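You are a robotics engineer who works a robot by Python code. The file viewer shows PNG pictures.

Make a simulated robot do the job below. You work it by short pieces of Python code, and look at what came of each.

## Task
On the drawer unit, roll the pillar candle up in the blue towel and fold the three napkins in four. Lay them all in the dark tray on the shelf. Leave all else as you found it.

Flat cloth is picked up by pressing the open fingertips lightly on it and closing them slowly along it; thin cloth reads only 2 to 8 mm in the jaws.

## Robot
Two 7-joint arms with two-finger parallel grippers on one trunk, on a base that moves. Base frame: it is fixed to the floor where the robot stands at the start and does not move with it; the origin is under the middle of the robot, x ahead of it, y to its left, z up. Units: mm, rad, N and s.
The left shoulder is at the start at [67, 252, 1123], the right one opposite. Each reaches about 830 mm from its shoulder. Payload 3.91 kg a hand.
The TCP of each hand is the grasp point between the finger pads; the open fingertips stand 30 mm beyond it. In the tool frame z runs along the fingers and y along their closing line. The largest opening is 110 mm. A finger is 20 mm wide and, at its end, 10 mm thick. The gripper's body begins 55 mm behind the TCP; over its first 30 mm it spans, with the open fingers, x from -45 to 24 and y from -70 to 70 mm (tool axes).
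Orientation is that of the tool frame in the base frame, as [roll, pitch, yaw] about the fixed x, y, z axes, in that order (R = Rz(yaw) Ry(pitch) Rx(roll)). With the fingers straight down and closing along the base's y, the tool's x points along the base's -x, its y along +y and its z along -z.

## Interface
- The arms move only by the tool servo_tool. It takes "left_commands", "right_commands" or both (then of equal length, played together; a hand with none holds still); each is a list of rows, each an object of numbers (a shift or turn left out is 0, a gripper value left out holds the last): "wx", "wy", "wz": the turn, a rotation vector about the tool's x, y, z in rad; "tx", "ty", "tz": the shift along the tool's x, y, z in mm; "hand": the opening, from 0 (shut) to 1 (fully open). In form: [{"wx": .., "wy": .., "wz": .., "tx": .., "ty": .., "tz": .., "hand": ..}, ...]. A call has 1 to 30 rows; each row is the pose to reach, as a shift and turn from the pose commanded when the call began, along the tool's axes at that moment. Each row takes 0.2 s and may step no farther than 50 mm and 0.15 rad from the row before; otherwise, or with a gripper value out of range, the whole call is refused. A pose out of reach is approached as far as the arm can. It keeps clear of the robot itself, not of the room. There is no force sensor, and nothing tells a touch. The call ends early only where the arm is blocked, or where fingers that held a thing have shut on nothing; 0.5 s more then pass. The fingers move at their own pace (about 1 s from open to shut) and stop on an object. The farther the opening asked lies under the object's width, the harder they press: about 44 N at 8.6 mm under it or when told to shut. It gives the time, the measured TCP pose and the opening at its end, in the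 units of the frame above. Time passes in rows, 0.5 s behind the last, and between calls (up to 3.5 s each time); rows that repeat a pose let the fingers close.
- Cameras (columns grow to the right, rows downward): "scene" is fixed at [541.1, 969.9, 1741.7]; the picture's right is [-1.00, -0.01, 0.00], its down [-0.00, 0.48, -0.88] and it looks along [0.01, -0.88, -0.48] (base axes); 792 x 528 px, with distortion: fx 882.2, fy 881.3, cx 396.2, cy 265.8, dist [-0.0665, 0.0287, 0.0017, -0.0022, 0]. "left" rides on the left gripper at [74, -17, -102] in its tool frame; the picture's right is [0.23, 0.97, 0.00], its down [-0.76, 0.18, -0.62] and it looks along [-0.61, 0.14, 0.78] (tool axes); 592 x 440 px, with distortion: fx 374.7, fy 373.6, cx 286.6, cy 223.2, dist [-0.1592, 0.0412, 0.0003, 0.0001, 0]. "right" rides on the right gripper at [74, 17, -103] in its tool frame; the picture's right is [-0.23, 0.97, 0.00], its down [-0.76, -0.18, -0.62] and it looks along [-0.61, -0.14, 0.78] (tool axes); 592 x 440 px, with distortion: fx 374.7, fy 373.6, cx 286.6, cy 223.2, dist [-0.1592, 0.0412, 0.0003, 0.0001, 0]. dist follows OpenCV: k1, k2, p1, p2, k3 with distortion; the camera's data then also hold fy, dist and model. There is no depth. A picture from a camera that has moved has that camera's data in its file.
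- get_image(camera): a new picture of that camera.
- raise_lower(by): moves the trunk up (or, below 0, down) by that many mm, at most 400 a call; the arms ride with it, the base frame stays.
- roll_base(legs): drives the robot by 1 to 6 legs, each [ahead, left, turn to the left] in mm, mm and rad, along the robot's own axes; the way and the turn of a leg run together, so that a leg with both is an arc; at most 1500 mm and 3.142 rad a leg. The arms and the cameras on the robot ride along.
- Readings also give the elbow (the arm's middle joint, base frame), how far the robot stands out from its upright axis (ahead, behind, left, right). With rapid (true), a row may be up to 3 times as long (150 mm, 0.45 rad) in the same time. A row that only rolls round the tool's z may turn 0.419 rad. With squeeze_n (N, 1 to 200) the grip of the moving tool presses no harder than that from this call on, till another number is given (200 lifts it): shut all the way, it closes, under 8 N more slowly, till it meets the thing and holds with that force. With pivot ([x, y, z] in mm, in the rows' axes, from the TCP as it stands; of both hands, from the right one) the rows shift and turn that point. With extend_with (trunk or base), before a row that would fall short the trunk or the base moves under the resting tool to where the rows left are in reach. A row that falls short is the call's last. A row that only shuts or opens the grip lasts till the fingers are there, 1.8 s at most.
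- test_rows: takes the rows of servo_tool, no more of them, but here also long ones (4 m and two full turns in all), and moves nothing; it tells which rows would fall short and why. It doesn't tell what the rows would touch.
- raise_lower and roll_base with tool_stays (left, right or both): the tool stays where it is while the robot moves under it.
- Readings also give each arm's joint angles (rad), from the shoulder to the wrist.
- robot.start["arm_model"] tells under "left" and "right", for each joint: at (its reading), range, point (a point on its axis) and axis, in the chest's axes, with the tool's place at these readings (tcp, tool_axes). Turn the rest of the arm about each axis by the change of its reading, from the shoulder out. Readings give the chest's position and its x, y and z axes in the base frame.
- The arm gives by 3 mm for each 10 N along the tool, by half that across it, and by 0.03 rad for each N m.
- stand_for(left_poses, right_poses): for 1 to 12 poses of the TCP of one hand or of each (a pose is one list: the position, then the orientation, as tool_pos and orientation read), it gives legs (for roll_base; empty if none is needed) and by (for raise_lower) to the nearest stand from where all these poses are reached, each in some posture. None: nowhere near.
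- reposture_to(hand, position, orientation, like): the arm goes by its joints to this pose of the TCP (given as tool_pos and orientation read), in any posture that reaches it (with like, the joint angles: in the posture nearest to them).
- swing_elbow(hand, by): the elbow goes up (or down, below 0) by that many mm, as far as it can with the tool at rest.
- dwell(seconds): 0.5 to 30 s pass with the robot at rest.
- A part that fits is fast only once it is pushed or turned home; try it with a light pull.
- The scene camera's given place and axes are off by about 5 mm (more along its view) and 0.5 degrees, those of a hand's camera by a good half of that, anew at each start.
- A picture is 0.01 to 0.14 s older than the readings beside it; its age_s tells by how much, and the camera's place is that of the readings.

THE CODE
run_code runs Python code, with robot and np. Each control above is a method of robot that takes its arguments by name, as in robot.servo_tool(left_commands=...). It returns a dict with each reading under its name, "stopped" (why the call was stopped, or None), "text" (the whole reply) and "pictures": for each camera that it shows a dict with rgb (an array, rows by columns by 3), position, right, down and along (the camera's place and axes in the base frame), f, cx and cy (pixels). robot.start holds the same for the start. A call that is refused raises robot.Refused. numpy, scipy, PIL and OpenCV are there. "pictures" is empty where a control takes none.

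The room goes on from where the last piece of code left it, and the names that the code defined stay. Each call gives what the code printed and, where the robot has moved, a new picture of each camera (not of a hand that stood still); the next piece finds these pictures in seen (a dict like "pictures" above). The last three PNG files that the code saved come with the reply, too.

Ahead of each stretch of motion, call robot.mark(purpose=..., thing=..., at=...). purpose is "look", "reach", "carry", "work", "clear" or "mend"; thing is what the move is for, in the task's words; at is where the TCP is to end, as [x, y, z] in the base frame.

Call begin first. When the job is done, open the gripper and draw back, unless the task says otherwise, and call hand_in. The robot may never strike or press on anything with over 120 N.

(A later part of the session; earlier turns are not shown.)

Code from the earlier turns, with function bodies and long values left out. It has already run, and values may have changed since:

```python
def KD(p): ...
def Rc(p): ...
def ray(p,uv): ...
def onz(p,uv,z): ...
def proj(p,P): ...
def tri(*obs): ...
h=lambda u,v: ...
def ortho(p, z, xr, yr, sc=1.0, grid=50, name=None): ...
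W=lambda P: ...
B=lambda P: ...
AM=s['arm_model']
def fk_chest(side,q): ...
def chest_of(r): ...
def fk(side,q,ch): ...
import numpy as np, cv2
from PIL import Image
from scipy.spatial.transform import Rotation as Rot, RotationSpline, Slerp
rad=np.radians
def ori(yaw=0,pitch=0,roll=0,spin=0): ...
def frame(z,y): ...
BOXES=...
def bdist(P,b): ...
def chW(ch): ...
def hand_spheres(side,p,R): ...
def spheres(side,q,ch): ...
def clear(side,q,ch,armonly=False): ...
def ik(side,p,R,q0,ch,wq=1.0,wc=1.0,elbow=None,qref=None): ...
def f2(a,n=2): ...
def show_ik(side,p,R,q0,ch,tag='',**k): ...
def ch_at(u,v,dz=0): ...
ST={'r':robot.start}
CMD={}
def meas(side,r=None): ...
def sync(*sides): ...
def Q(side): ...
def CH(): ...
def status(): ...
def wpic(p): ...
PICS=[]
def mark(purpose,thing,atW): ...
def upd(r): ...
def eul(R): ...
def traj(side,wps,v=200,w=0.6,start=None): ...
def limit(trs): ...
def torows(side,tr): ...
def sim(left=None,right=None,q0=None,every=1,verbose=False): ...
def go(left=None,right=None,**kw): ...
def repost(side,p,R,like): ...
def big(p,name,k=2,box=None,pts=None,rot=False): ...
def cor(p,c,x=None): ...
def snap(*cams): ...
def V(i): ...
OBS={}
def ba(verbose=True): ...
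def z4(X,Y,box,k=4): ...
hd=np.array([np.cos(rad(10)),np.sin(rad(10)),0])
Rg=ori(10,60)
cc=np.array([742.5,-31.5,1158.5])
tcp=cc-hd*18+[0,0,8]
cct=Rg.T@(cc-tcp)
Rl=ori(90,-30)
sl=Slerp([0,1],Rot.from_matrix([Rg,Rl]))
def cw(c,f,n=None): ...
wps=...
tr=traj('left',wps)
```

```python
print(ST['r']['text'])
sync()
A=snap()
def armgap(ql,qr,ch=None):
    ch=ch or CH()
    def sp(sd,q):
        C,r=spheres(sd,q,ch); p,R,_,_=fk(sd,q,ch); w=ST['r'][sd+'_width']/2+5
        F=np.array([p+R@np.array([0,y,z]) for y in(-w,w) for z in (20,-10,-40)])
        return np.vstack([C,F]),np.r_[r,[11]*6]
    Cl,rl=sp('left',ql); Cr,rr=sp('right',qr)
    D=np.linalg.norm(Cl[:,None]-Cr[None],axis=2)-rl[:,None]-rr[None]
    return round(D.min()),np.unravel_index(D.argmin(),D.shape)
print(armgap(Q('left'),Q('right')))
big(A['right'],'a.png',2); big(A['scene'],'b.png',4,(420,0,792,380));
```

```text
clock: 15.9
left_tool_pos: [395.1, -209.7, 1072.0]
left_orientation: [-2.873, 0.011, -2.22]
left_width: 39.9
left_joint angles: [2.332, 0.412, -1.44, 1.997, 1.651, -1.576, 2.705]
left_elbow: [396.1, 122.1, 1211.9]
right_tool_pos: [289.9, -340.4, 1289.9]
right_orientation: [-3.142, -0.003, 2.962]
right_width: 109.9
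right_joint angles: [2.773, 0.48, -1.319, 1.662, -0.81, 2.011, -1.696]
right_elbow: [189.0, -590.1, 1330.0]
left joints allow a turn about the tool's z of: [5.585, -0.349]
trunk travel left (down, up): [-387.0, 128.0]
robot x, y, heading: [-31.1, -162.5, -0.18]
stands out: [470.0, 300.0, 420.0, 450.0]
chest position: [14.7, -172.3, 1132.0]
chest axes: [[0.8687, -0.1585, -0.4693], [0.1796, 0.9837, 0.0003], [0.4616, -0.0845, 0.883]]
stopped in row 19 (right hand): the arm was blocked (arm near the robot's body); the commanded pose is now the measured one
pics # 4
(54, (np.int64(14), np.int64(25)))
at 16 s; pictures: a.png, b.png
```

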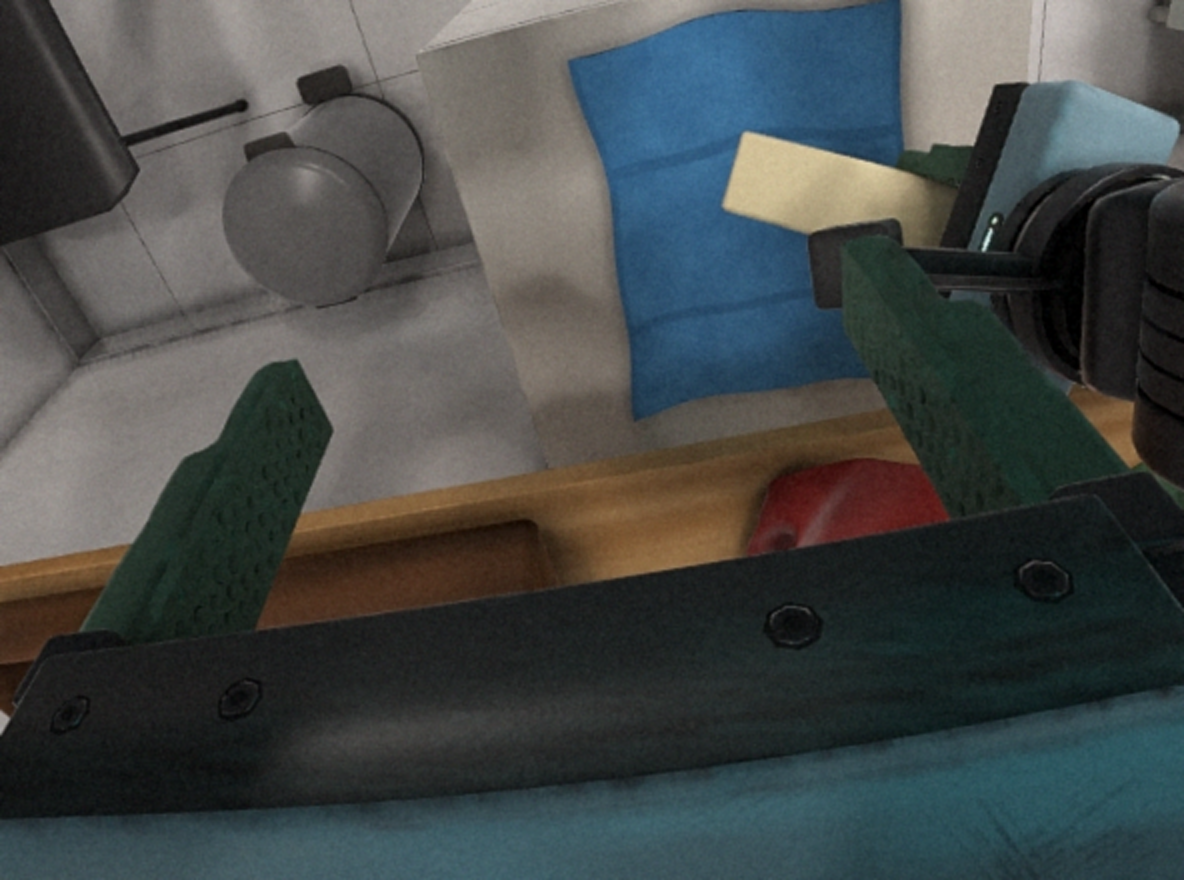

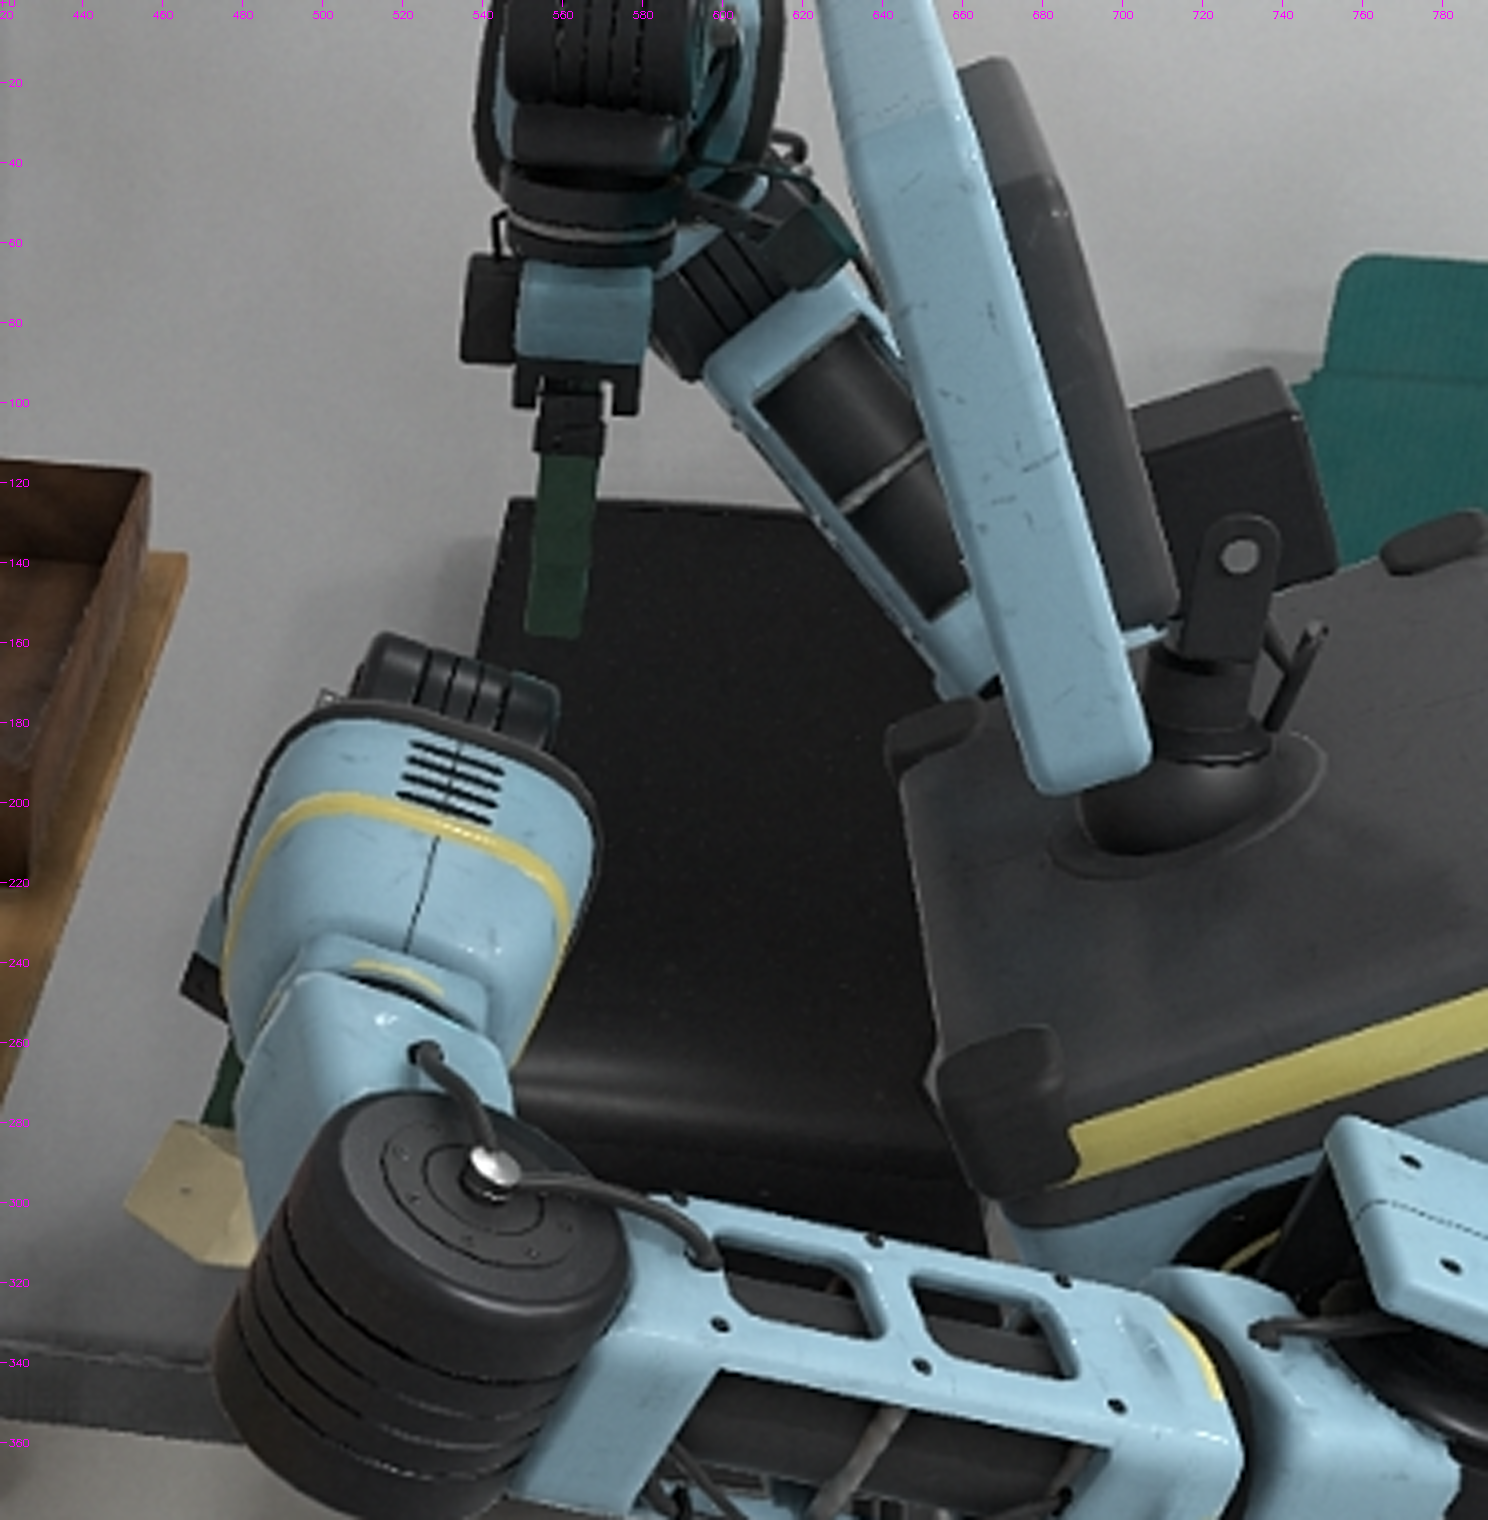

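```python
wps=[cw([437,-140,980],.8,3),cw([440,-155,900],.93,2),cw([470,-161,820],1,3)]
tr=traj('left',wps)
trr=traj('right',[([385,-420,1220],ori(0,0),None,8)])
sim(left=tr,right=trr,every=2)
mark('carry','pillar candle',np.array([515,-161,774])-Rl@cct)
go(left=tr,right=trr); status()
A=snap()
```

```text
sim left 8 rows; end q [1.75 0.52 -1.54 1.79 1.46 -1.01 2.79] el [352 226 1031] err 0.1 {'shelf': (32, 7), 'unit': (119, 7), 'wall': (262, 7), 'tray': (197, 4)}
sim right 8 rows; end q [2.75 0.88 -1.52 1.86 -0.95 1.98 -2.02] el [244 -657 1272] err 0.0 {'shelf': (238, 7), 'unit': (420, 6), 'wall': (367, 7), 'tray': (203, 7)}
every row is in reach
t 18.1 stopped None chest [46 -166 1132] pitch 28.0
  left [469.8 -152.9 836.7] z [0.00 -0.50 -0.87] y [-1.00 -0.00 -0.00] w 39.9 dcmd [-0.2 0.1 -1.3] 0.004 q [1.76 0.52 -1.55 1.79 1.45 -1.00 2.79] el [353 226 1032] {'shelf': 33}
  right [385.5 -419.4 1219.8] z [-0.01 0.00 -1.00] y [-0.00 1.00 0.00] w 109.9 dcmd [0.5 0.6 -0.2] 0.006 q [2.68 0.88 -1.44 1.86 -0.96 2.01 -2.00] el [253 -656 1263] {}
pics # 5
at 18 s; pictures: scene, right, left
```

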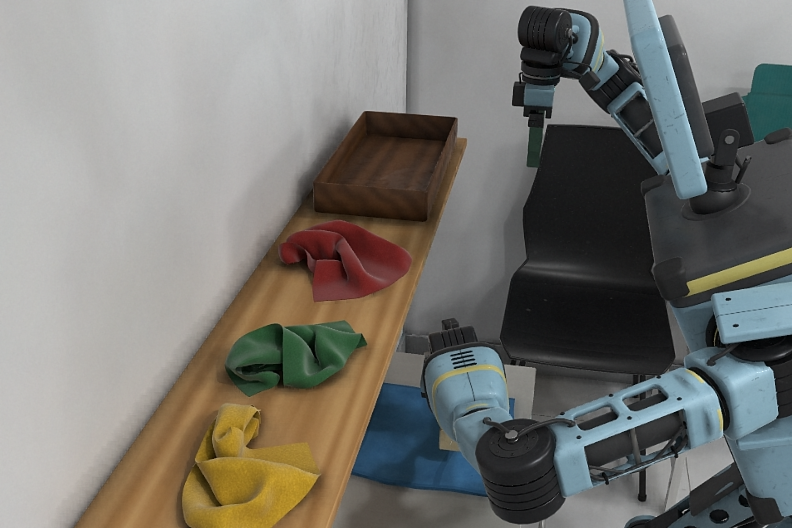

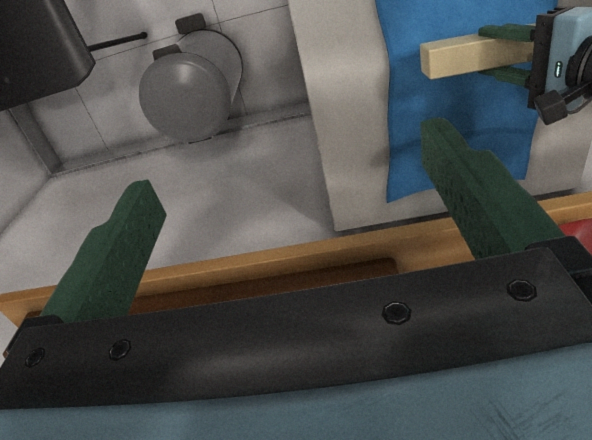

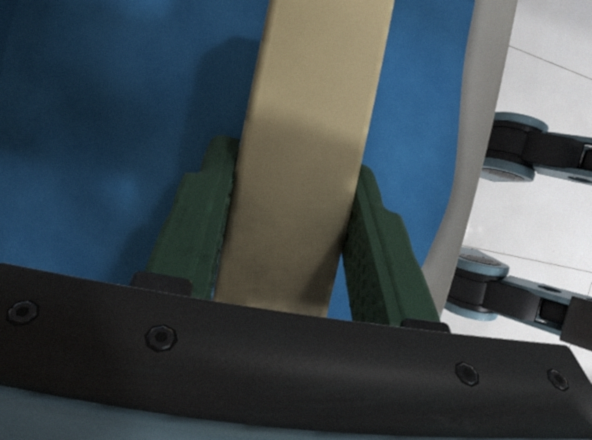

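```python
big(PICS[5]['right'],'a.png',4,(290,0,592,250))
big(PICS[4]['left'],'b.png',3,(60,0,500,260))
big(PICS[4]['right'],'c.png',4,(190,0,530,250));
```

```text
at 18 s; pictures: a.png, b.png, c.png
```

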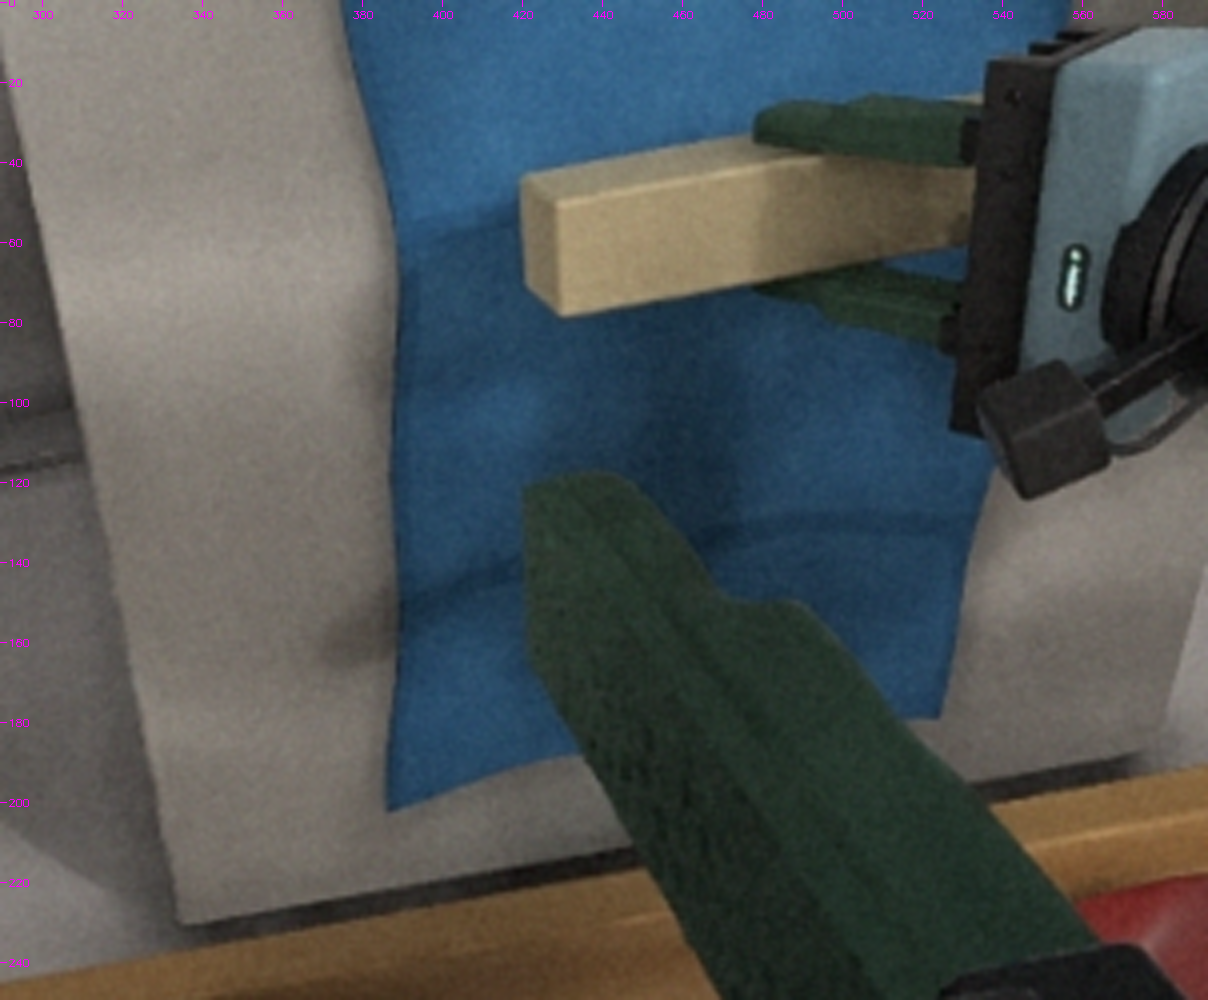

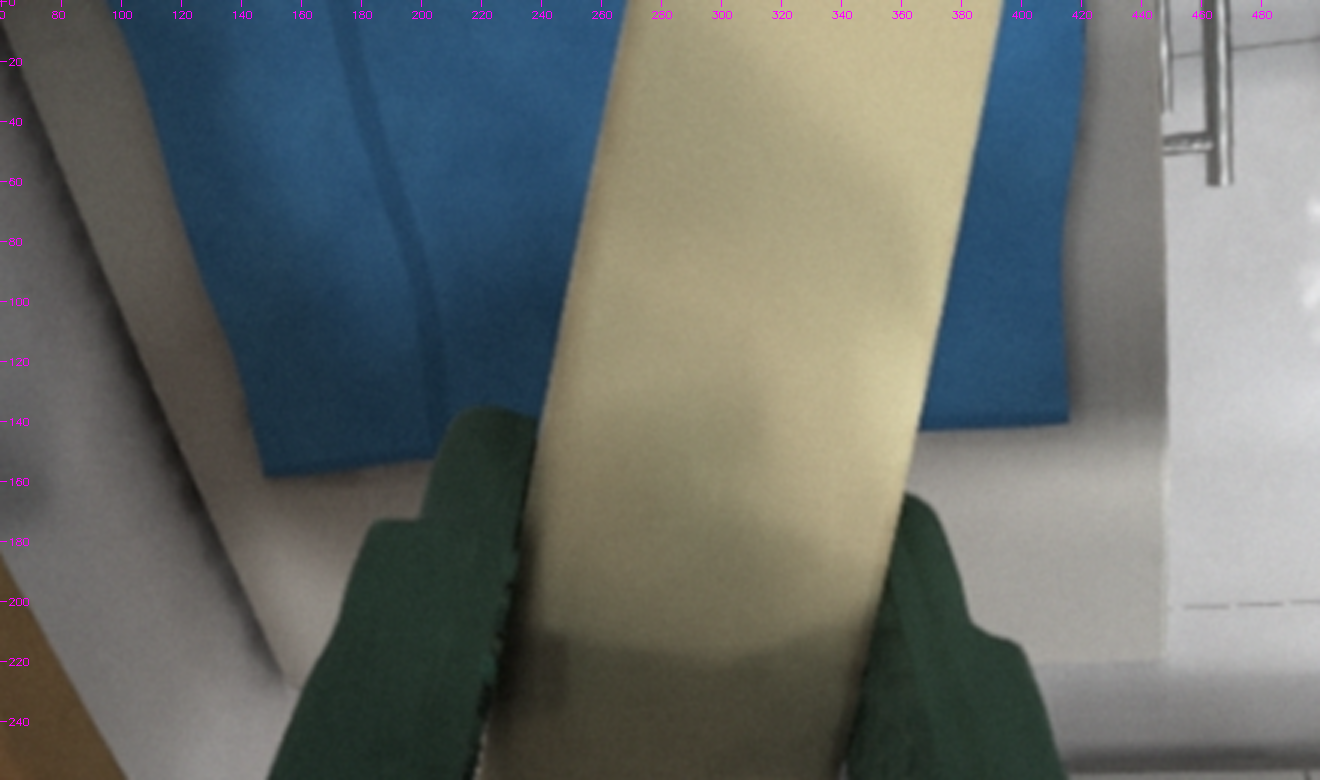

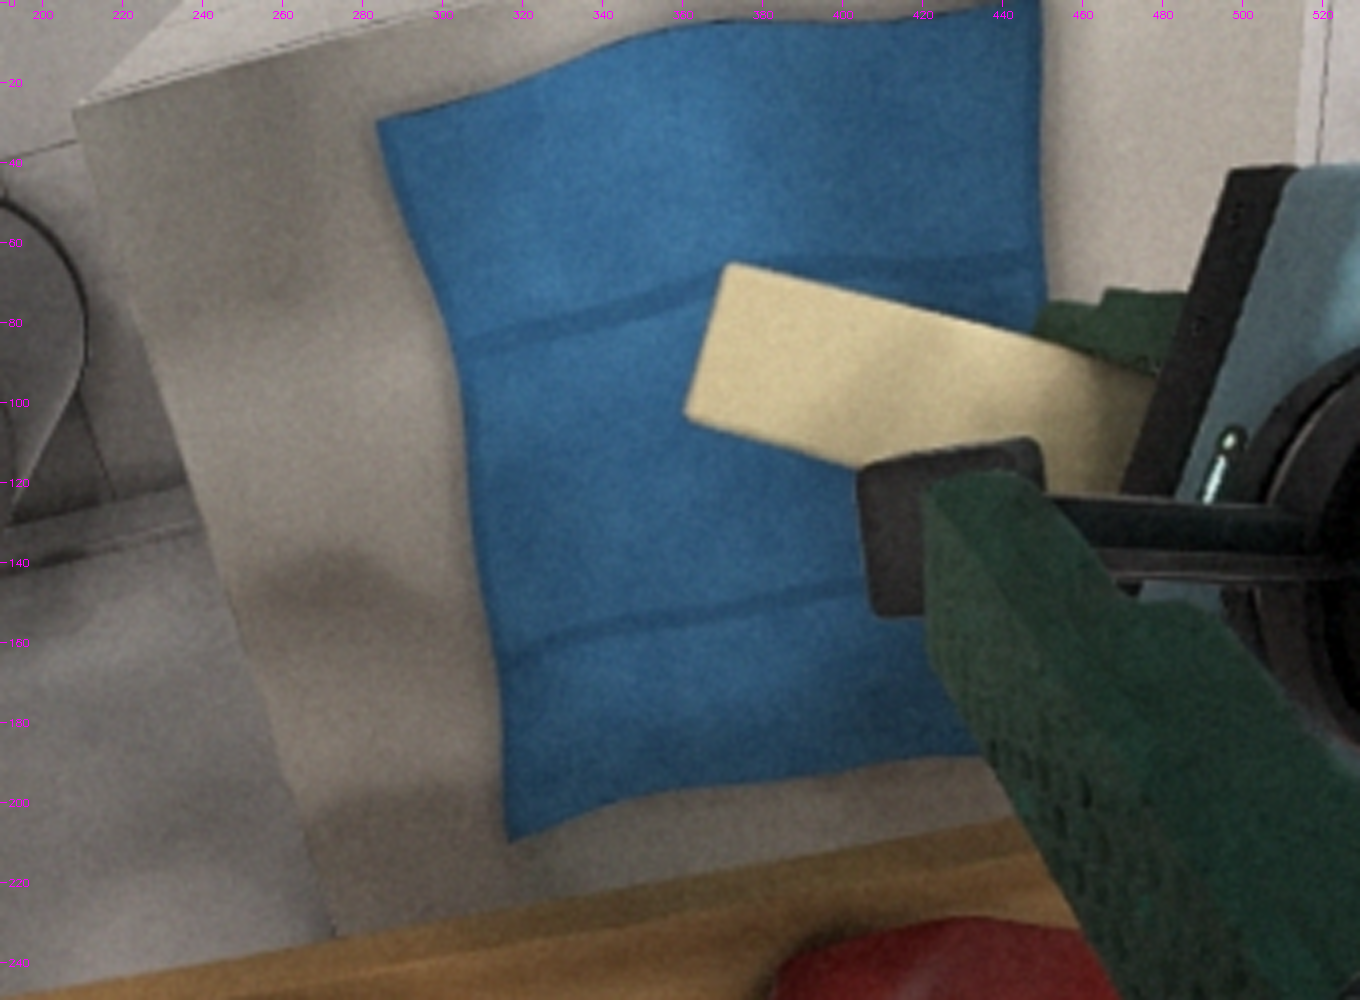

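```python
OBS['tfr']+=[(5,'right',z4(388,811,(290,0)))]
OBS['tfl']=[(5,'right',z4(941,717,(290,0))),(4,'left',z4(264,477,(60,0),3)),(0,'right',h(599,413))]
OBS['tnl']+=[(4,'left',z4(1069,423,(60,0),3))]
X=ba()
A=V(5)
print('candle end', tri((A['right'],z4(556,199,(290,0))),(A['right'],z4(556,199,(290,0)))) if 0 else onz(A['right'],[z4(556,199,(290,0)),z4(560,318,(290,0))],840), onz(A['right'],[z4(520,177,(290,0))],800))
print(onz(A['right'],[z4(183,924,(290,0))],749))
```

```text
{'scene': '[1.1 -5.3 5.4 2.1 4.4 -3.5]', 'left': '[-1.1 -4.7 8.0 -4.8 -2.0 -3.6]', 'right': '[2.5 -1.3 0.2 -0.2 -1.0 4.1]'} odo [ 0.2 -3.  -0. ] tipz -1.4
  g1 [627.1 -4.3 1071.0] [-0.3 0.8 -0.2 -0.4 0.1 0.2 0.4 -0.4]
  g2 [581.5 55.1 1073.3] [-0.1 -0.2 0.1 0.2 0.0 0.1]
  g3 [700.9 195.5 1073.6] [0.0 -0.2 -0.0 0.2]
  red [685.1 -47.0 1070.7] [-0.0 0.1 0.0 0.1]
  y1 [606.4 269.0 1072.3] [0.0 -0.0 -0.0 -0.0]
  tnr [380.6 -293.6 753.2] [-0.0 -0.2 0.1 0.6 0.4 0.1]
  tnl [385.4 -27.7 752.9] [0.3 -0.2 -0.1 -0.2 -0.0 -0.2]
  tfr [743.5 -309.9 754.4] [0.1 0.0 -0.2 0.0 0.1 -0.1]
  unit [348.1 -411.8 746.4] [-0.3 0.2 0.1 -0.7 -0.6 0.0]
  ctl [719.5 -15.4 1247.6] [-0.0 0.1 -0.0 0.0]
  ctr [726.6 -53.4 1247.7] [-0.0 0.1 -0.0 0.0]
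  cbl [719.6 -15.1 1071.8] [-0.0 -0.0 0.0 -0.0]
  tfl [747.3 -44.7 756.2] [-0.1 0.5 0.6 0.2 -0.3 0.2]
 known [0.5 -0.1 0.5 -1.1 -0.8 0.9 -0.1 -0.5 0.7 0.7 -0.3 -0.3 0.1 0.5 -0.6 -0.7 0.5 0.2 0.1 0.2 -0.3 -0.3 -0.1 -0.6 0.1 -0.6 -0.2 -0.1]
{(0, 'left'): '[0.7 -1.0 1.2]', (0, 'right'): '[-1.3 0.9 -0.1]', (1, 'left'): '[0.3 -0.8 0.3]', (1, 'right'): '[-0.0 0.3 -0.1]', (2, 'left'): '[0.4 0.2 -0.0]', (2, 'right'): '[0.1 0.3 -0.9]', (4, 'left'): '[-1.3 0.5 -0.9]', (5, 'right'): '[0.9 -0.2 0.4]'}
candle end [[ 452.3 -251.4  840. ]
 [ 491.2 -251.6  840. ]] [[ 454.3 -251.   800. ]]
[[ 792.9 -414.4  749. ]]
at 18 s; pictures: none, as the robot has not moved
```

```python
tr=traj('left',[cw([505,-160,790],1,2),cw([511,-160,774],1,2)])
sim(left=tr)
mark('carry','pillar candle',tr[-1][0])
go(left=tr); status()
A=snap()
big(A['right'],'a.png',4,(290,0,592,250));
```

```text
sim left 4 rows; end q [1.69 0.45 -1.55 1.56 1.51 -0.96 2.60] el [355 204 1011] err 0.0 {'shelf': (24, 1), 'unit': (73, 3), 'wall': (221, 3), 'tray': (210, 0)}
every row is in reach
t 19.3 stopped None chest [46 -166 1132] pitch 28.0
  left [511.5 -152.4 792.4] z [0.00 -0.50 -0.87] y [-1.00 -0.00 -0.00] w 39.9 dcmd [0.5 -0.4 0.4] 0.003 q [1.70 0.45 -1.56 1.56 1.51 -0.95 2.60] el [356 204 1012] {'shelf': 30}
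  right [385.5 -419.4 1220.0] z [-0.00 -0.00 -1.00] y [-0.00 1.00 -0.00] w 109.9 dcmd [0.5 0.6 0.0] 0.005 q [2.68 0.88 -1.44 1.86 -0.96 2.01 -2.00] el [252 -655 1263] {}
pics # 6
at 19 s; pictures: scene, left, a.png
```

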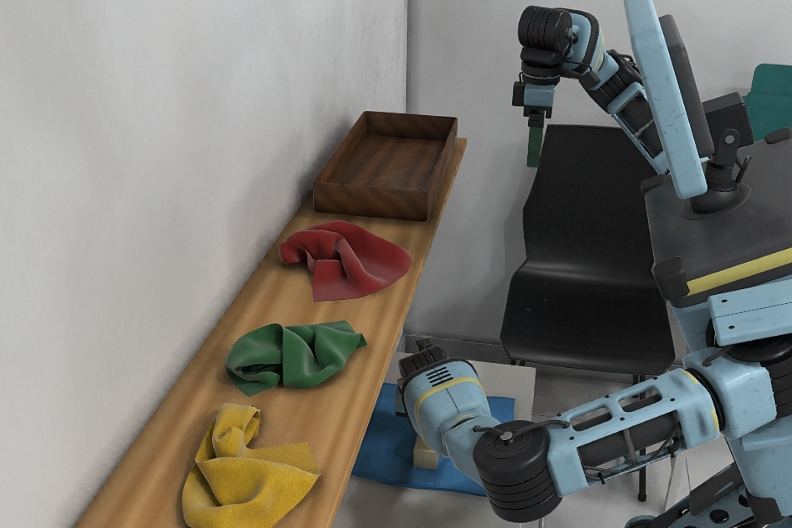

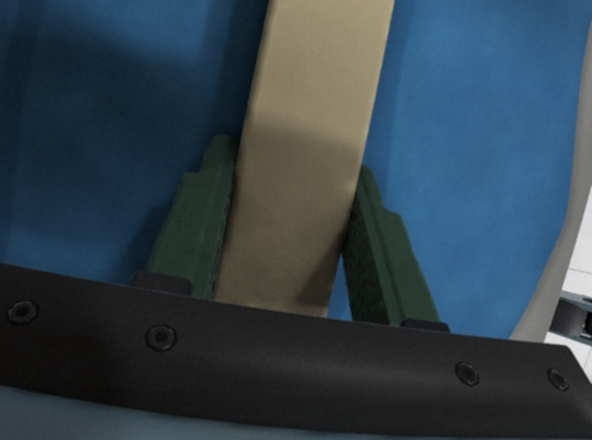

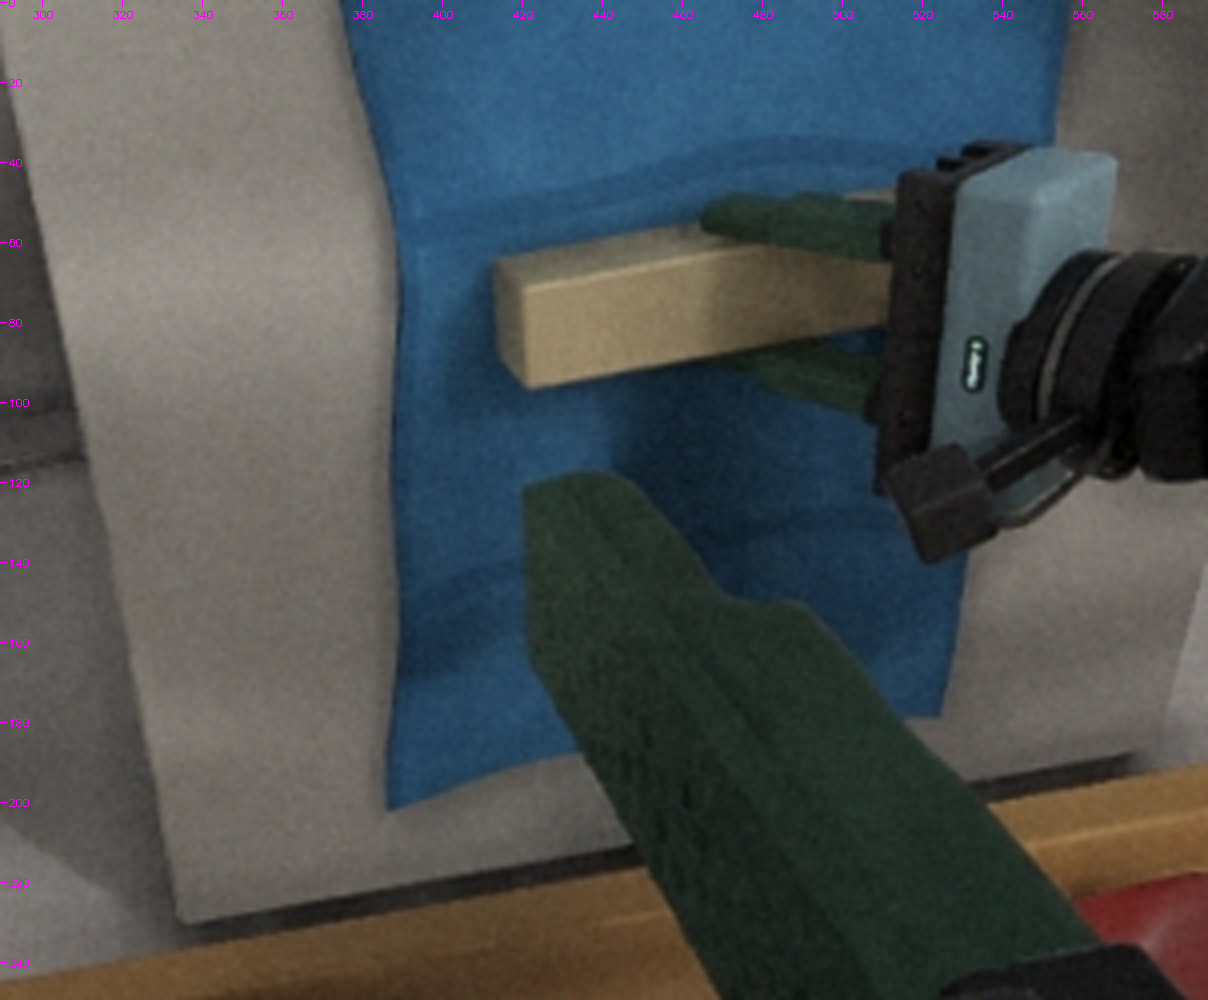

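```python
def tipat(pt,R,off=(0,0,30)): return np.array(pt,float)-R@np.array(off,float)
Rp=ori(0,20)
p0,R0_,_=CMD['left']
hl=tipat([392,-59,790],Rp,(10,0,30))
mark('clear','pillar candle',p0-R0_[:,2]*55)
go(left=traj('left',[(None,None,.56,1)]),squeeze_n=200)
tr=traj('left',[(p0-R0_[:,2]*50+[0,0,8],R0_,.56,2),([440,-85,850],ori(50,0,-15),.45,4),(hl,Rp,.4,6)])
sim(left=tr)
mark('reach','blue towel',hl)
go(left=tr); status()
hr=tipat([390,-262,790],Rp,(10,0,30))
qr=show_ik('right',hr,Rp,Q('left'),CH(),'pre')
for f in np.linspace(0,1,11):
    q=Q('right')*(1-f)+qr*f; p,R,_,_=fk('right',q,CH()); print(f2(p,0),f2(R[:,2]),{a:round(b) for a,b in clear('right',q,CH()).items()},armgap(Q('left'),q)[0])
A=snap()
```

```text
sim left 22 rows; end q [2.04 0.52 -2.00 2.28 0.92 -1.35 1.90] el [365 229 1104] err 0.0 {'shelf': (2, 2), 'unit': (106, 0), 'wall': (221, 1), 'tray': (216, 0)}
every row is in reach
t 24.7 stopped None chest [46 -166 1132] pitch 28.0
  left [391.9 -58.7 820.9] z [0.34 -0.00 -0.94] y [0.00 1.00 -0.00] w 43.9 dcmd [0.8 0.3 -0.7] 0.003 q [2.04 0.53 -2.00 2.27 0.91 -1.35 1.90] el [365 230 1104] {}
  right [385.6 -419.5 1219.9] z [-0.00 -0.00 -1.00] y [-0.00 1.00 -0.00] w 109.9 dcmd [0.6 0.5 -0.1] 0.005 q [2.68 0.88 -1.44 1.86 -0.96 2.01 -2.00] el [252 -655 1263] {}
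pre right [2.03 0.49 -1.98 2.26 0.92 -1.37 1.91] err 0.0 0.000 elbow [370 -550 1101] {'shelf': 103, 'unit': 119, 'wall': 360, 'tray': 119}
[386 -419 1219] [-0.01 -0.00 -1.00] {'shelf': 237, 'unit': 416, 'wall': 365, 'tray': 202} 305
[378 -338 1188] [-0.15 0.30 -0.94] {'shelf': 201, 'unit': 412, 'wall': 345, 'tray': 173} 232
[364 -264 1176] [-0.30 0.56 -0.77] {'shelf': 167, 'unit': 407, 'wall': 331, 'tray': 157} 183
[360 -202 1178] [-0.36 0.77 -0.53] {'shelf': 136, 'unit': 402, 'wall': 324, 'tray': 140} 148
[374 -156 1178] [-0.29 0.91 -0.29] {'shelf': 123, 'unit': 376, 'wall': 318, 'tray': 113} 118
[406 -125 1161] [-0.10 0.99 -0.14] {'shelf': 95, 'unit': 345, 'wall': 286, 'tray': 94} 87
[444 -111 1117] [0.16 0.98 -0.14] {'shelf': 34, 'unit': 308, 'wall': 291, 'tray': 87} 59
[470 -118 1046] [0.38 0.88 -0.30] {'shelf': 36, 'unit': 238, 'wall': 293, 'tray': 92} 45
[471 -147 960] [0.49 0.67 -0.55] {'shelf': 40, 'unit': 184, 'wall': 296, 'tray': 104} 20
[442 -197 878] [0.47 0.37 -0.80] {'shelf': 98, 'unit': 153, 'wall': 328, 'tray': 117} 10
[389 -262 822] [0.34 -0.00 -0.94] {'shelf': 103, 'unit': 119, 'wall': 360, 'tray': 119} 63
pics # 7
at 25 s; pictures: scene, left
```

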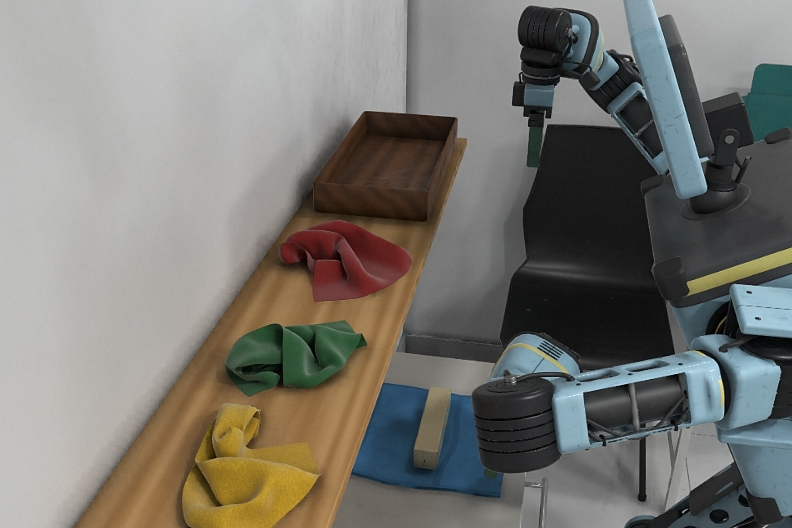

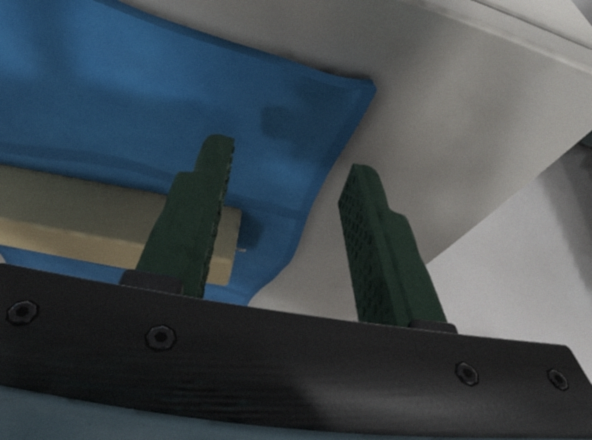

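```python
lib4=r'''
def fsph(sd,q,ch,w):
    C,r=spheres(sd,q,ch); p,R,_,_=fk(sd,q,ch); w=w/2+5
    F=np.array([p+R@np.array([0,y,z]) for y in(-w,w) for z in (20,-10,-40)])
    return np.vstack([C,F]),np.r_[r,[11]*6]
def gap(ql,qr,ch,wl,wr):
    Cl,rl=fsph('left',ql,ch,wl); Cr,rr=fsph('right',qr,ch,wr)
    return float((np.linalg.norm(Cl[:,None]-Cr[None],axis=2)-rl[:,None]-rr[None]).min())
def bodyclear(sd,q,ch):
    C,r=spheres(sd,q,ch); C,r=C[:-2],r[:-2]; c,Rm=ch; L=(C-c)@Rm
    return float(min((bdist(L,([-150,-175,-130],[125,175,135]))-r).min(),(bdist(L,([-120,-110,-400],[100,110,-130]))-r).min(),(bdist(C-c,([110,-130,170],[215,130,450]))-r).min()))
def sim(left=None,right=None,q0=None,verbose=False,test=True,ch=None):
    trs=limit({k:t for k,t in (('left',left),('right',right)) if t}); ch=ch or CH()
    n=len(next(iter(trs.values()))); q={sd:Q(sd) if q0 is None or sd not in q0 else np.array(q0[sd]) for sd in ('left','right')}
    wd={sd:CMD[sd][2]*110 for sd in q}; worst={sd:{} for sd in trs}; we={sd:0 for sd in trs}; g=(1e9,0); mm={sd:(9,0,0) for sd in trs}
    for i in range(n):
        for sd,tr in trs.items():
            p,R,hh=tr[i]; wd[sd]=hh*110
            q[sd],ep,er,el=ik(sd,p,R,q[sd],ch,wq=20,wc=0); we[sd]=max(we[sd],ep,er*300)
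            cl=clear(sd,q[sd],ch); cl['body']=bodyclear(sd,q[sd],ch)
            lim=np.array(AM[sd]['range']); m=np.minimum(q[sd]-lim[:,0],lim[:,1]-q[sd])
            if m.min()<mm[sd][0]: mm[sd]=(round(float(m.min()),2),int(m.argmin())+1,i)
            for k,c in cl.items():
                if c<worst[sd].get(k,(1e9,0))[0]: worst[sd][k]=(round(c),i)
            if verbose: print(i,sd,f2(p,0),f2(q[sd]),f2(el,0),round(ep,1),{a:round(b) for a,b in cl.items() if b<60})
        gg=gap(q['left'],q['right'],ch,wd['left'],wd['right'])
        if gg<g[0]: g=(round(gg),i)
    for sd in trs: print('sim',sd,n,'rows; end q',f2(q[sd]),'el',f2(fk(sd,q[sd],ch)[2][3],0),'err %.1f'%we[sd],'margin',mm[sd],{k:v for k,v in worst[sd].items() if v[0]<80})
    print('  arm gap',g); ok=True
    if q0 is None and test:
        idx=np.unique(np.linspace(0,n-1,min(n,30)).round().astype(int))
        t=robot.test_rows(**{sd+'_commands':torows(sd,[tr[i] for i in idx]) for sd,tr in trs.items()})
        ok='every row is in reach' in t['text']
        if not ok: print(t['text'][:800])
    return dict(ok=ok,clear=min(v[0] for sd in trs for k,v in worst[sd].items() if k!='body'),gap=g[0],q=q)
def run(left=None,right=None,minc=8,ming=8,**kw):
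    o=sim(left,right)
    if not o['ok'] or o['clear']<minc or o['gap']<ming: raise RuntimeError('not run: check failed')
    r=go(left,right,**kw); status(); return r
def simjoint(sd,q1):
    for f in np.linspace(0,1,11):
        q=Q(sd)*(1-f)+np.array(q1)*f; p,R,_,_=fk(sd,q,CH()); qs={'left':Q('left'),'right':Q('right')}; qs[sd]=q
        print(f2(p,0),f2(R[:,2]),{a:round(b) for a,b in clear(sd,q,CH()).items()},'gap',round(gap(qs['left'],qs['right'],CH(),ST['r']['left_width'],ST['r']['right_width'])),'body',round(bodyclear(sd,q,CH())))
def tipat(pt,R,off=(0,0,30)): return np.array(pt,float)-R@np.array(off,float)
'''
open('lib4.py','w').write(lib4); exec(lib4)
pr=np.array([385,-350,880.])
qr=show_ik('right',pr,Rp,[1.7,.7,-1.5,2.2,.8,-1.5,1.6],CH(),'pre')
simjoint('right',qr)
```

```text
pre right [1.78 0.89 -1.54 2.46 0.97 -1.59 1.56] err 0.0 0.000 elbow [289 -657 1059] {'shelf': 147, 'unit': 178, 'wall': 397, 'tray': 166}
[386 -419 1219] [-0.01 -0.00 -1.00] {'shelf': 237, 'unit': 416, 'wall': 365, 'tray': 202} gap 305 body 94
[374 -342 1193] [-0.14 0.35 -0.93] {'shelf': 203, 'unit': 411, 'wall': 351, 'tray': 178} gap 239 body 58
[359 -274 1192] [-0.27 0.65 -0.71] {'shelf': 187, 'unit': 405, 'wall': 342, 'tray': 167} gap 205 body 65
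[357 -224 1210] [-0.30 0.86 -0.41] {'shelf': 162, 'unit': 399, 'wall': 338, 'tray': 147} gap 193 body 70
[378 -194 1226] [-0.18 0.98 -0.11] {'shelf': 144, 'unit': 394, 'wall': 332, 'tray': 131} gap 183 body 78
[420 -183 1222] [0.07 0.99 0.07] {'shelf': 123, 'unit': 375, 'wall': 292, 'tray': 118} gap 170 body 97
[466 -189 1185] [0.37 0.93 0.07] {'shelf': 67, 'unit': 342, 'wall': 288, 'tray': 61} gap 153 body 120
[497 -210 1114] [0.60 0.79 -0.13] {'shelf': 63, 'unit': 290, 'wall': 291, 'tray': 83} gap 136 body 117
[494 -245 1025] [0.69 0.58 -0.44] {'shelf': 42, 'unit': 232, 'wall': 295, 'tray': 68} gap 110 body 116
[454 -293 939] [0.58 0.31 -0.75] {'shelf': 78, 'unit': 201, 'wall': 328, 'tray': 105} gap 103 body 111
[385 -350 880] [0.34 -0.00 -0.94] {'shelf': 147, 'unit': 178, 'wall': 397, 'tray': 166} gap 151 body 102
at 25 s; pictures: none, as the robot has not moved
```

```python
def simjoint(sd,q1):
    worst=1e9
    for f in np.linspace(0,1,16):
        q=Q(sd)*(1-f)+np.array(q1)*f; p,R,_,_=fk(sd,q,CH()); qs={'left':Q('left'),'right':Q('right')}; qs[sd]=q
        C,r=fsph(sd,q,CH(),ST['r'][sd+'_width']); cl={k:round((bdist(C,b)-r).min()) for k,b in BOXES.items()}
        g=round(gap(qs['left'],qs['right'],CH(),ST['r']['left_width'],ST['r']['right_width'])); b=round(bodyclear(sd,q,CH()))
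        print(f2(p,0),cl,'gap',g,'body',b); worst=min(worst,g,*cl.values())
    return worst
pr=np.array([350,-335,860.]); Rr=ori(0,5)
qr=show_ik('right',pr,Rr,[1.6,.7,-1.5,2.2,.9,-1.5,1.6],CH(),'pre')
if simjoint('right',qr)>35:
    mark('reach','blue towel',hr)
    repost('right',pr,Rr,qr); status()
```

```text
pre right [1.72 0.82 -1.49 2.39 1.20 -1.62 1.55] err 0.0 0.000 elbow [299 -642 1041] {'shelf': 134, 'unit': 165, 'wall': 394, 'tray': 155}
[386 -419 1219] {'shelf': 192, 'unit': 416, 'wall': 365, 'tray': 179} gap 305 body 94
[378 -364 1199] {'shelf': 187, 'unit': 407, 'wall': 354, 'tray': 183} gap 256 body 66
[366 -313 1193] {'shelf': 190, 'unit': 394, 'wall': 345, 'tray': 176} gap 222 body 54
[355 -268 1198] {'shelf': 189, 'unit': 404, 'wall': 338, 'tray': 172} gap 205 body 67
[353 -232 1212] {'shelf': 172, 'unit': 400, 'wall': 334, 'tray': 155} gap 197 body 72
[362 -205 1227] {'shelf': 158, 'unit': 396, 'wall': 332, 'tray': 138} gap 191 body 65
[383 -188 1237] {'shelf': 143, 'unit': 392, 'wall': 321, 'tray': 123} gap 182 body 79
[413 -178 1235] {'shelf': 127, 'unit': 382, 'wall': 291, 'tray': 112} gap 172 body 92
[448 -177 1216] {'shelf': 105, 'unit': 359, 'wall': 276, 'tray': 84} gap 161 body 125
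[479 -182 1179] {'shelf': 52, 'unit': 336, 'wall': 283, 'tray': 60} gap 149 body 123
[499 -193 1126] {'shelf': 48, 'unit': 299, 'wall': 242, 'tray': 78} gap 132 body 122
[503 -210 1062] {'shelf': -3, 'unit': 253, 'wall': 228, 'tray': 71} gap 120 body 121
[488 -233 996] {'shelf': 28, 'unit': 222, 'wall': 247, 'tray': 73} gap 85 body 121
[454 -261 936] {'shelf': 71, 'unit': 153, 'wall': 296, 'tray': 100} gap 73 body 120
[406 -296 889] {'shelf': 122, 'unit': 101, 'wall': 360, 'tray': 142} gap 95 body 118
[350 -335 860] {'shelf': 134, 'unit': 80, 'wall': 394, 'tray': 155} gap 136 body 114
at 25 s; pictures: none, as the robot has not moved
```

```python
def jclear(sd,q1,w=None):
    worst=1e9; L=0; pp=None
    for f in np.linspace(0,1,25):
        q=Q(sd)*(1-f)+np.array(q1)*f; p,R,_,_=fk(sd,q,CH()); qs={'left':Q('left'),'right':Q('right')}; qs[sd]=q
        C,r=fsph(sd,q,CH(),w or ST['r'][sd+'_width']); cl=[(bdist(C,b)-r).min() for b in BOXES.values()]
        worst=min(worst,gap(qs['left'],qs['right'],CH(),ST['r']['left_width'],ST['r']['right_width']),bodyclear(sd,q,CH()),*cl)
        if pp is not None: L+=np.linalg.norm(p-pp)
        pp=p
    return round(worst),round(L)
for pr,Rr in (([350,-335,860],ori(0,5)),([310,-335,860],ori(0,-10)),([320,-340,930],ori(0,-10)),([330,-350,900],ori(25,0)),([320,-330,880],ori(30,-10)),([330,-360,1000],ori(0,-5))):
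    qr=show_ik('right',pr,Rr,[1.6,.7,-1.5,2.2,.9,-1.5,1.6],CH(),str(pr)); print('   ',jclear('right',qr),jclear('right',qr,44))
```

```text
[350, -335, 860] right [1.72 0.82 -1.49 2.39 1.20 -1.62 1.55] err 0.0 0.000 elbow [299 -642 1041] {'shelf': 134, 'unit': 165, 'wall': 394, 'tray': 155}
    (-16, 801) (-3, 801)
[310, -335, 860] right [1.67 0.82 -1.44 2.36 1.45 -1.66 1.53] err 0.0 0.000 elbow [297 -640 1032] {'shelf': 129, 'unit': 159, 'wall': 388, 'tray': 149}
    (-1, 850) (-4, 850)
[320, -340, 930] right [1.86 0.83 -1.37 2.36 1.69 -1.71 1.54] err 0.0 0.000 elbow [307 -643 1079] {'shelf': 121, 'unit': 229, 'wall': 378, 'tray': 137}
    (7, 845) (11, 845)
[330, -350, 900] right [1.85 0.88 -1.47 2.44 1.43 -1.63 1.11] err 0.0 0.000 elbow [294 -656 1076] {'shelf': 138, 'unit': 206, 'wall': 398, 'tray': 157}
    (-1, 804) (14, 804)
[320, -330, 880] right [1.80 0.74 -1.50 2.33 1.51 -1.71 1.07] err 0.0 0.000 elbow [322 -621 1057] {'shelf': 117, 'unit': 179, 'wall': 377, 'tray': 136}
    (-18, 854) (3, 854)
[330, -360, 1000] right [2.12 0.90 -1.39 2.37 1.86 -1.71 1.50] err 0.0 0.000 elbow [293 -660 1143] {'shelf': 153, 'unit': 303, 'wall': 387, 'tray': 152}
    (22, 829) (22, 829)
at 25 s; pictures: none, as the robot has not moved
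```

```python
tr=traj('right',[([385,-340,990],ori(0,10),.6,6),(hr,Rp,.4,5)])
mark('reach','blue towel',hr)
run(right=tr)
A=snap()
a=ortho(A['left'],753,(330,560),(-330,10),3,grid=20); b=ortho(A['right'],753,(330,560),(-330,10),3,grid=20)
Image.fromarray(np.vstack([a,b])).save('a.png')
```

```text
sim right 11 rows; end q [2.01 0.50 -1.96 2.26 -2.22 1.39 -1.24] el [369 -552 1096] err 0.1 margin (0.12, 6, 0) {'body': (60, 3)}
  arm gap (63, 10)
t 27.3 stopped None chest [46 -166 1130] pitch 28.1
  left [392.1 -58.7 821.0] z [0.34 -0.00 -0.94] y [-0.00 1.00 -0.00] w 43.9 dcmd [1.0 0.3 -0.6] 0.004 q [2.04 0.53 -2.00 2.28 0.92 -1.35 1.90] el [365 230 1103] {}
  right [389.0 -261.2 821.3] z [0.34 0.00 -0.94] y [-0.00 1.00 0.00] w 43.9 dcmd [-0.1 0.8 -0.3] 0.003 q [1.99 0.50 -1.93 2.26 -2.23 1.41 -1.25] el [367 -555 1087] {}
pics # 8
at 27 s; pictures: scene, right, a.png
```

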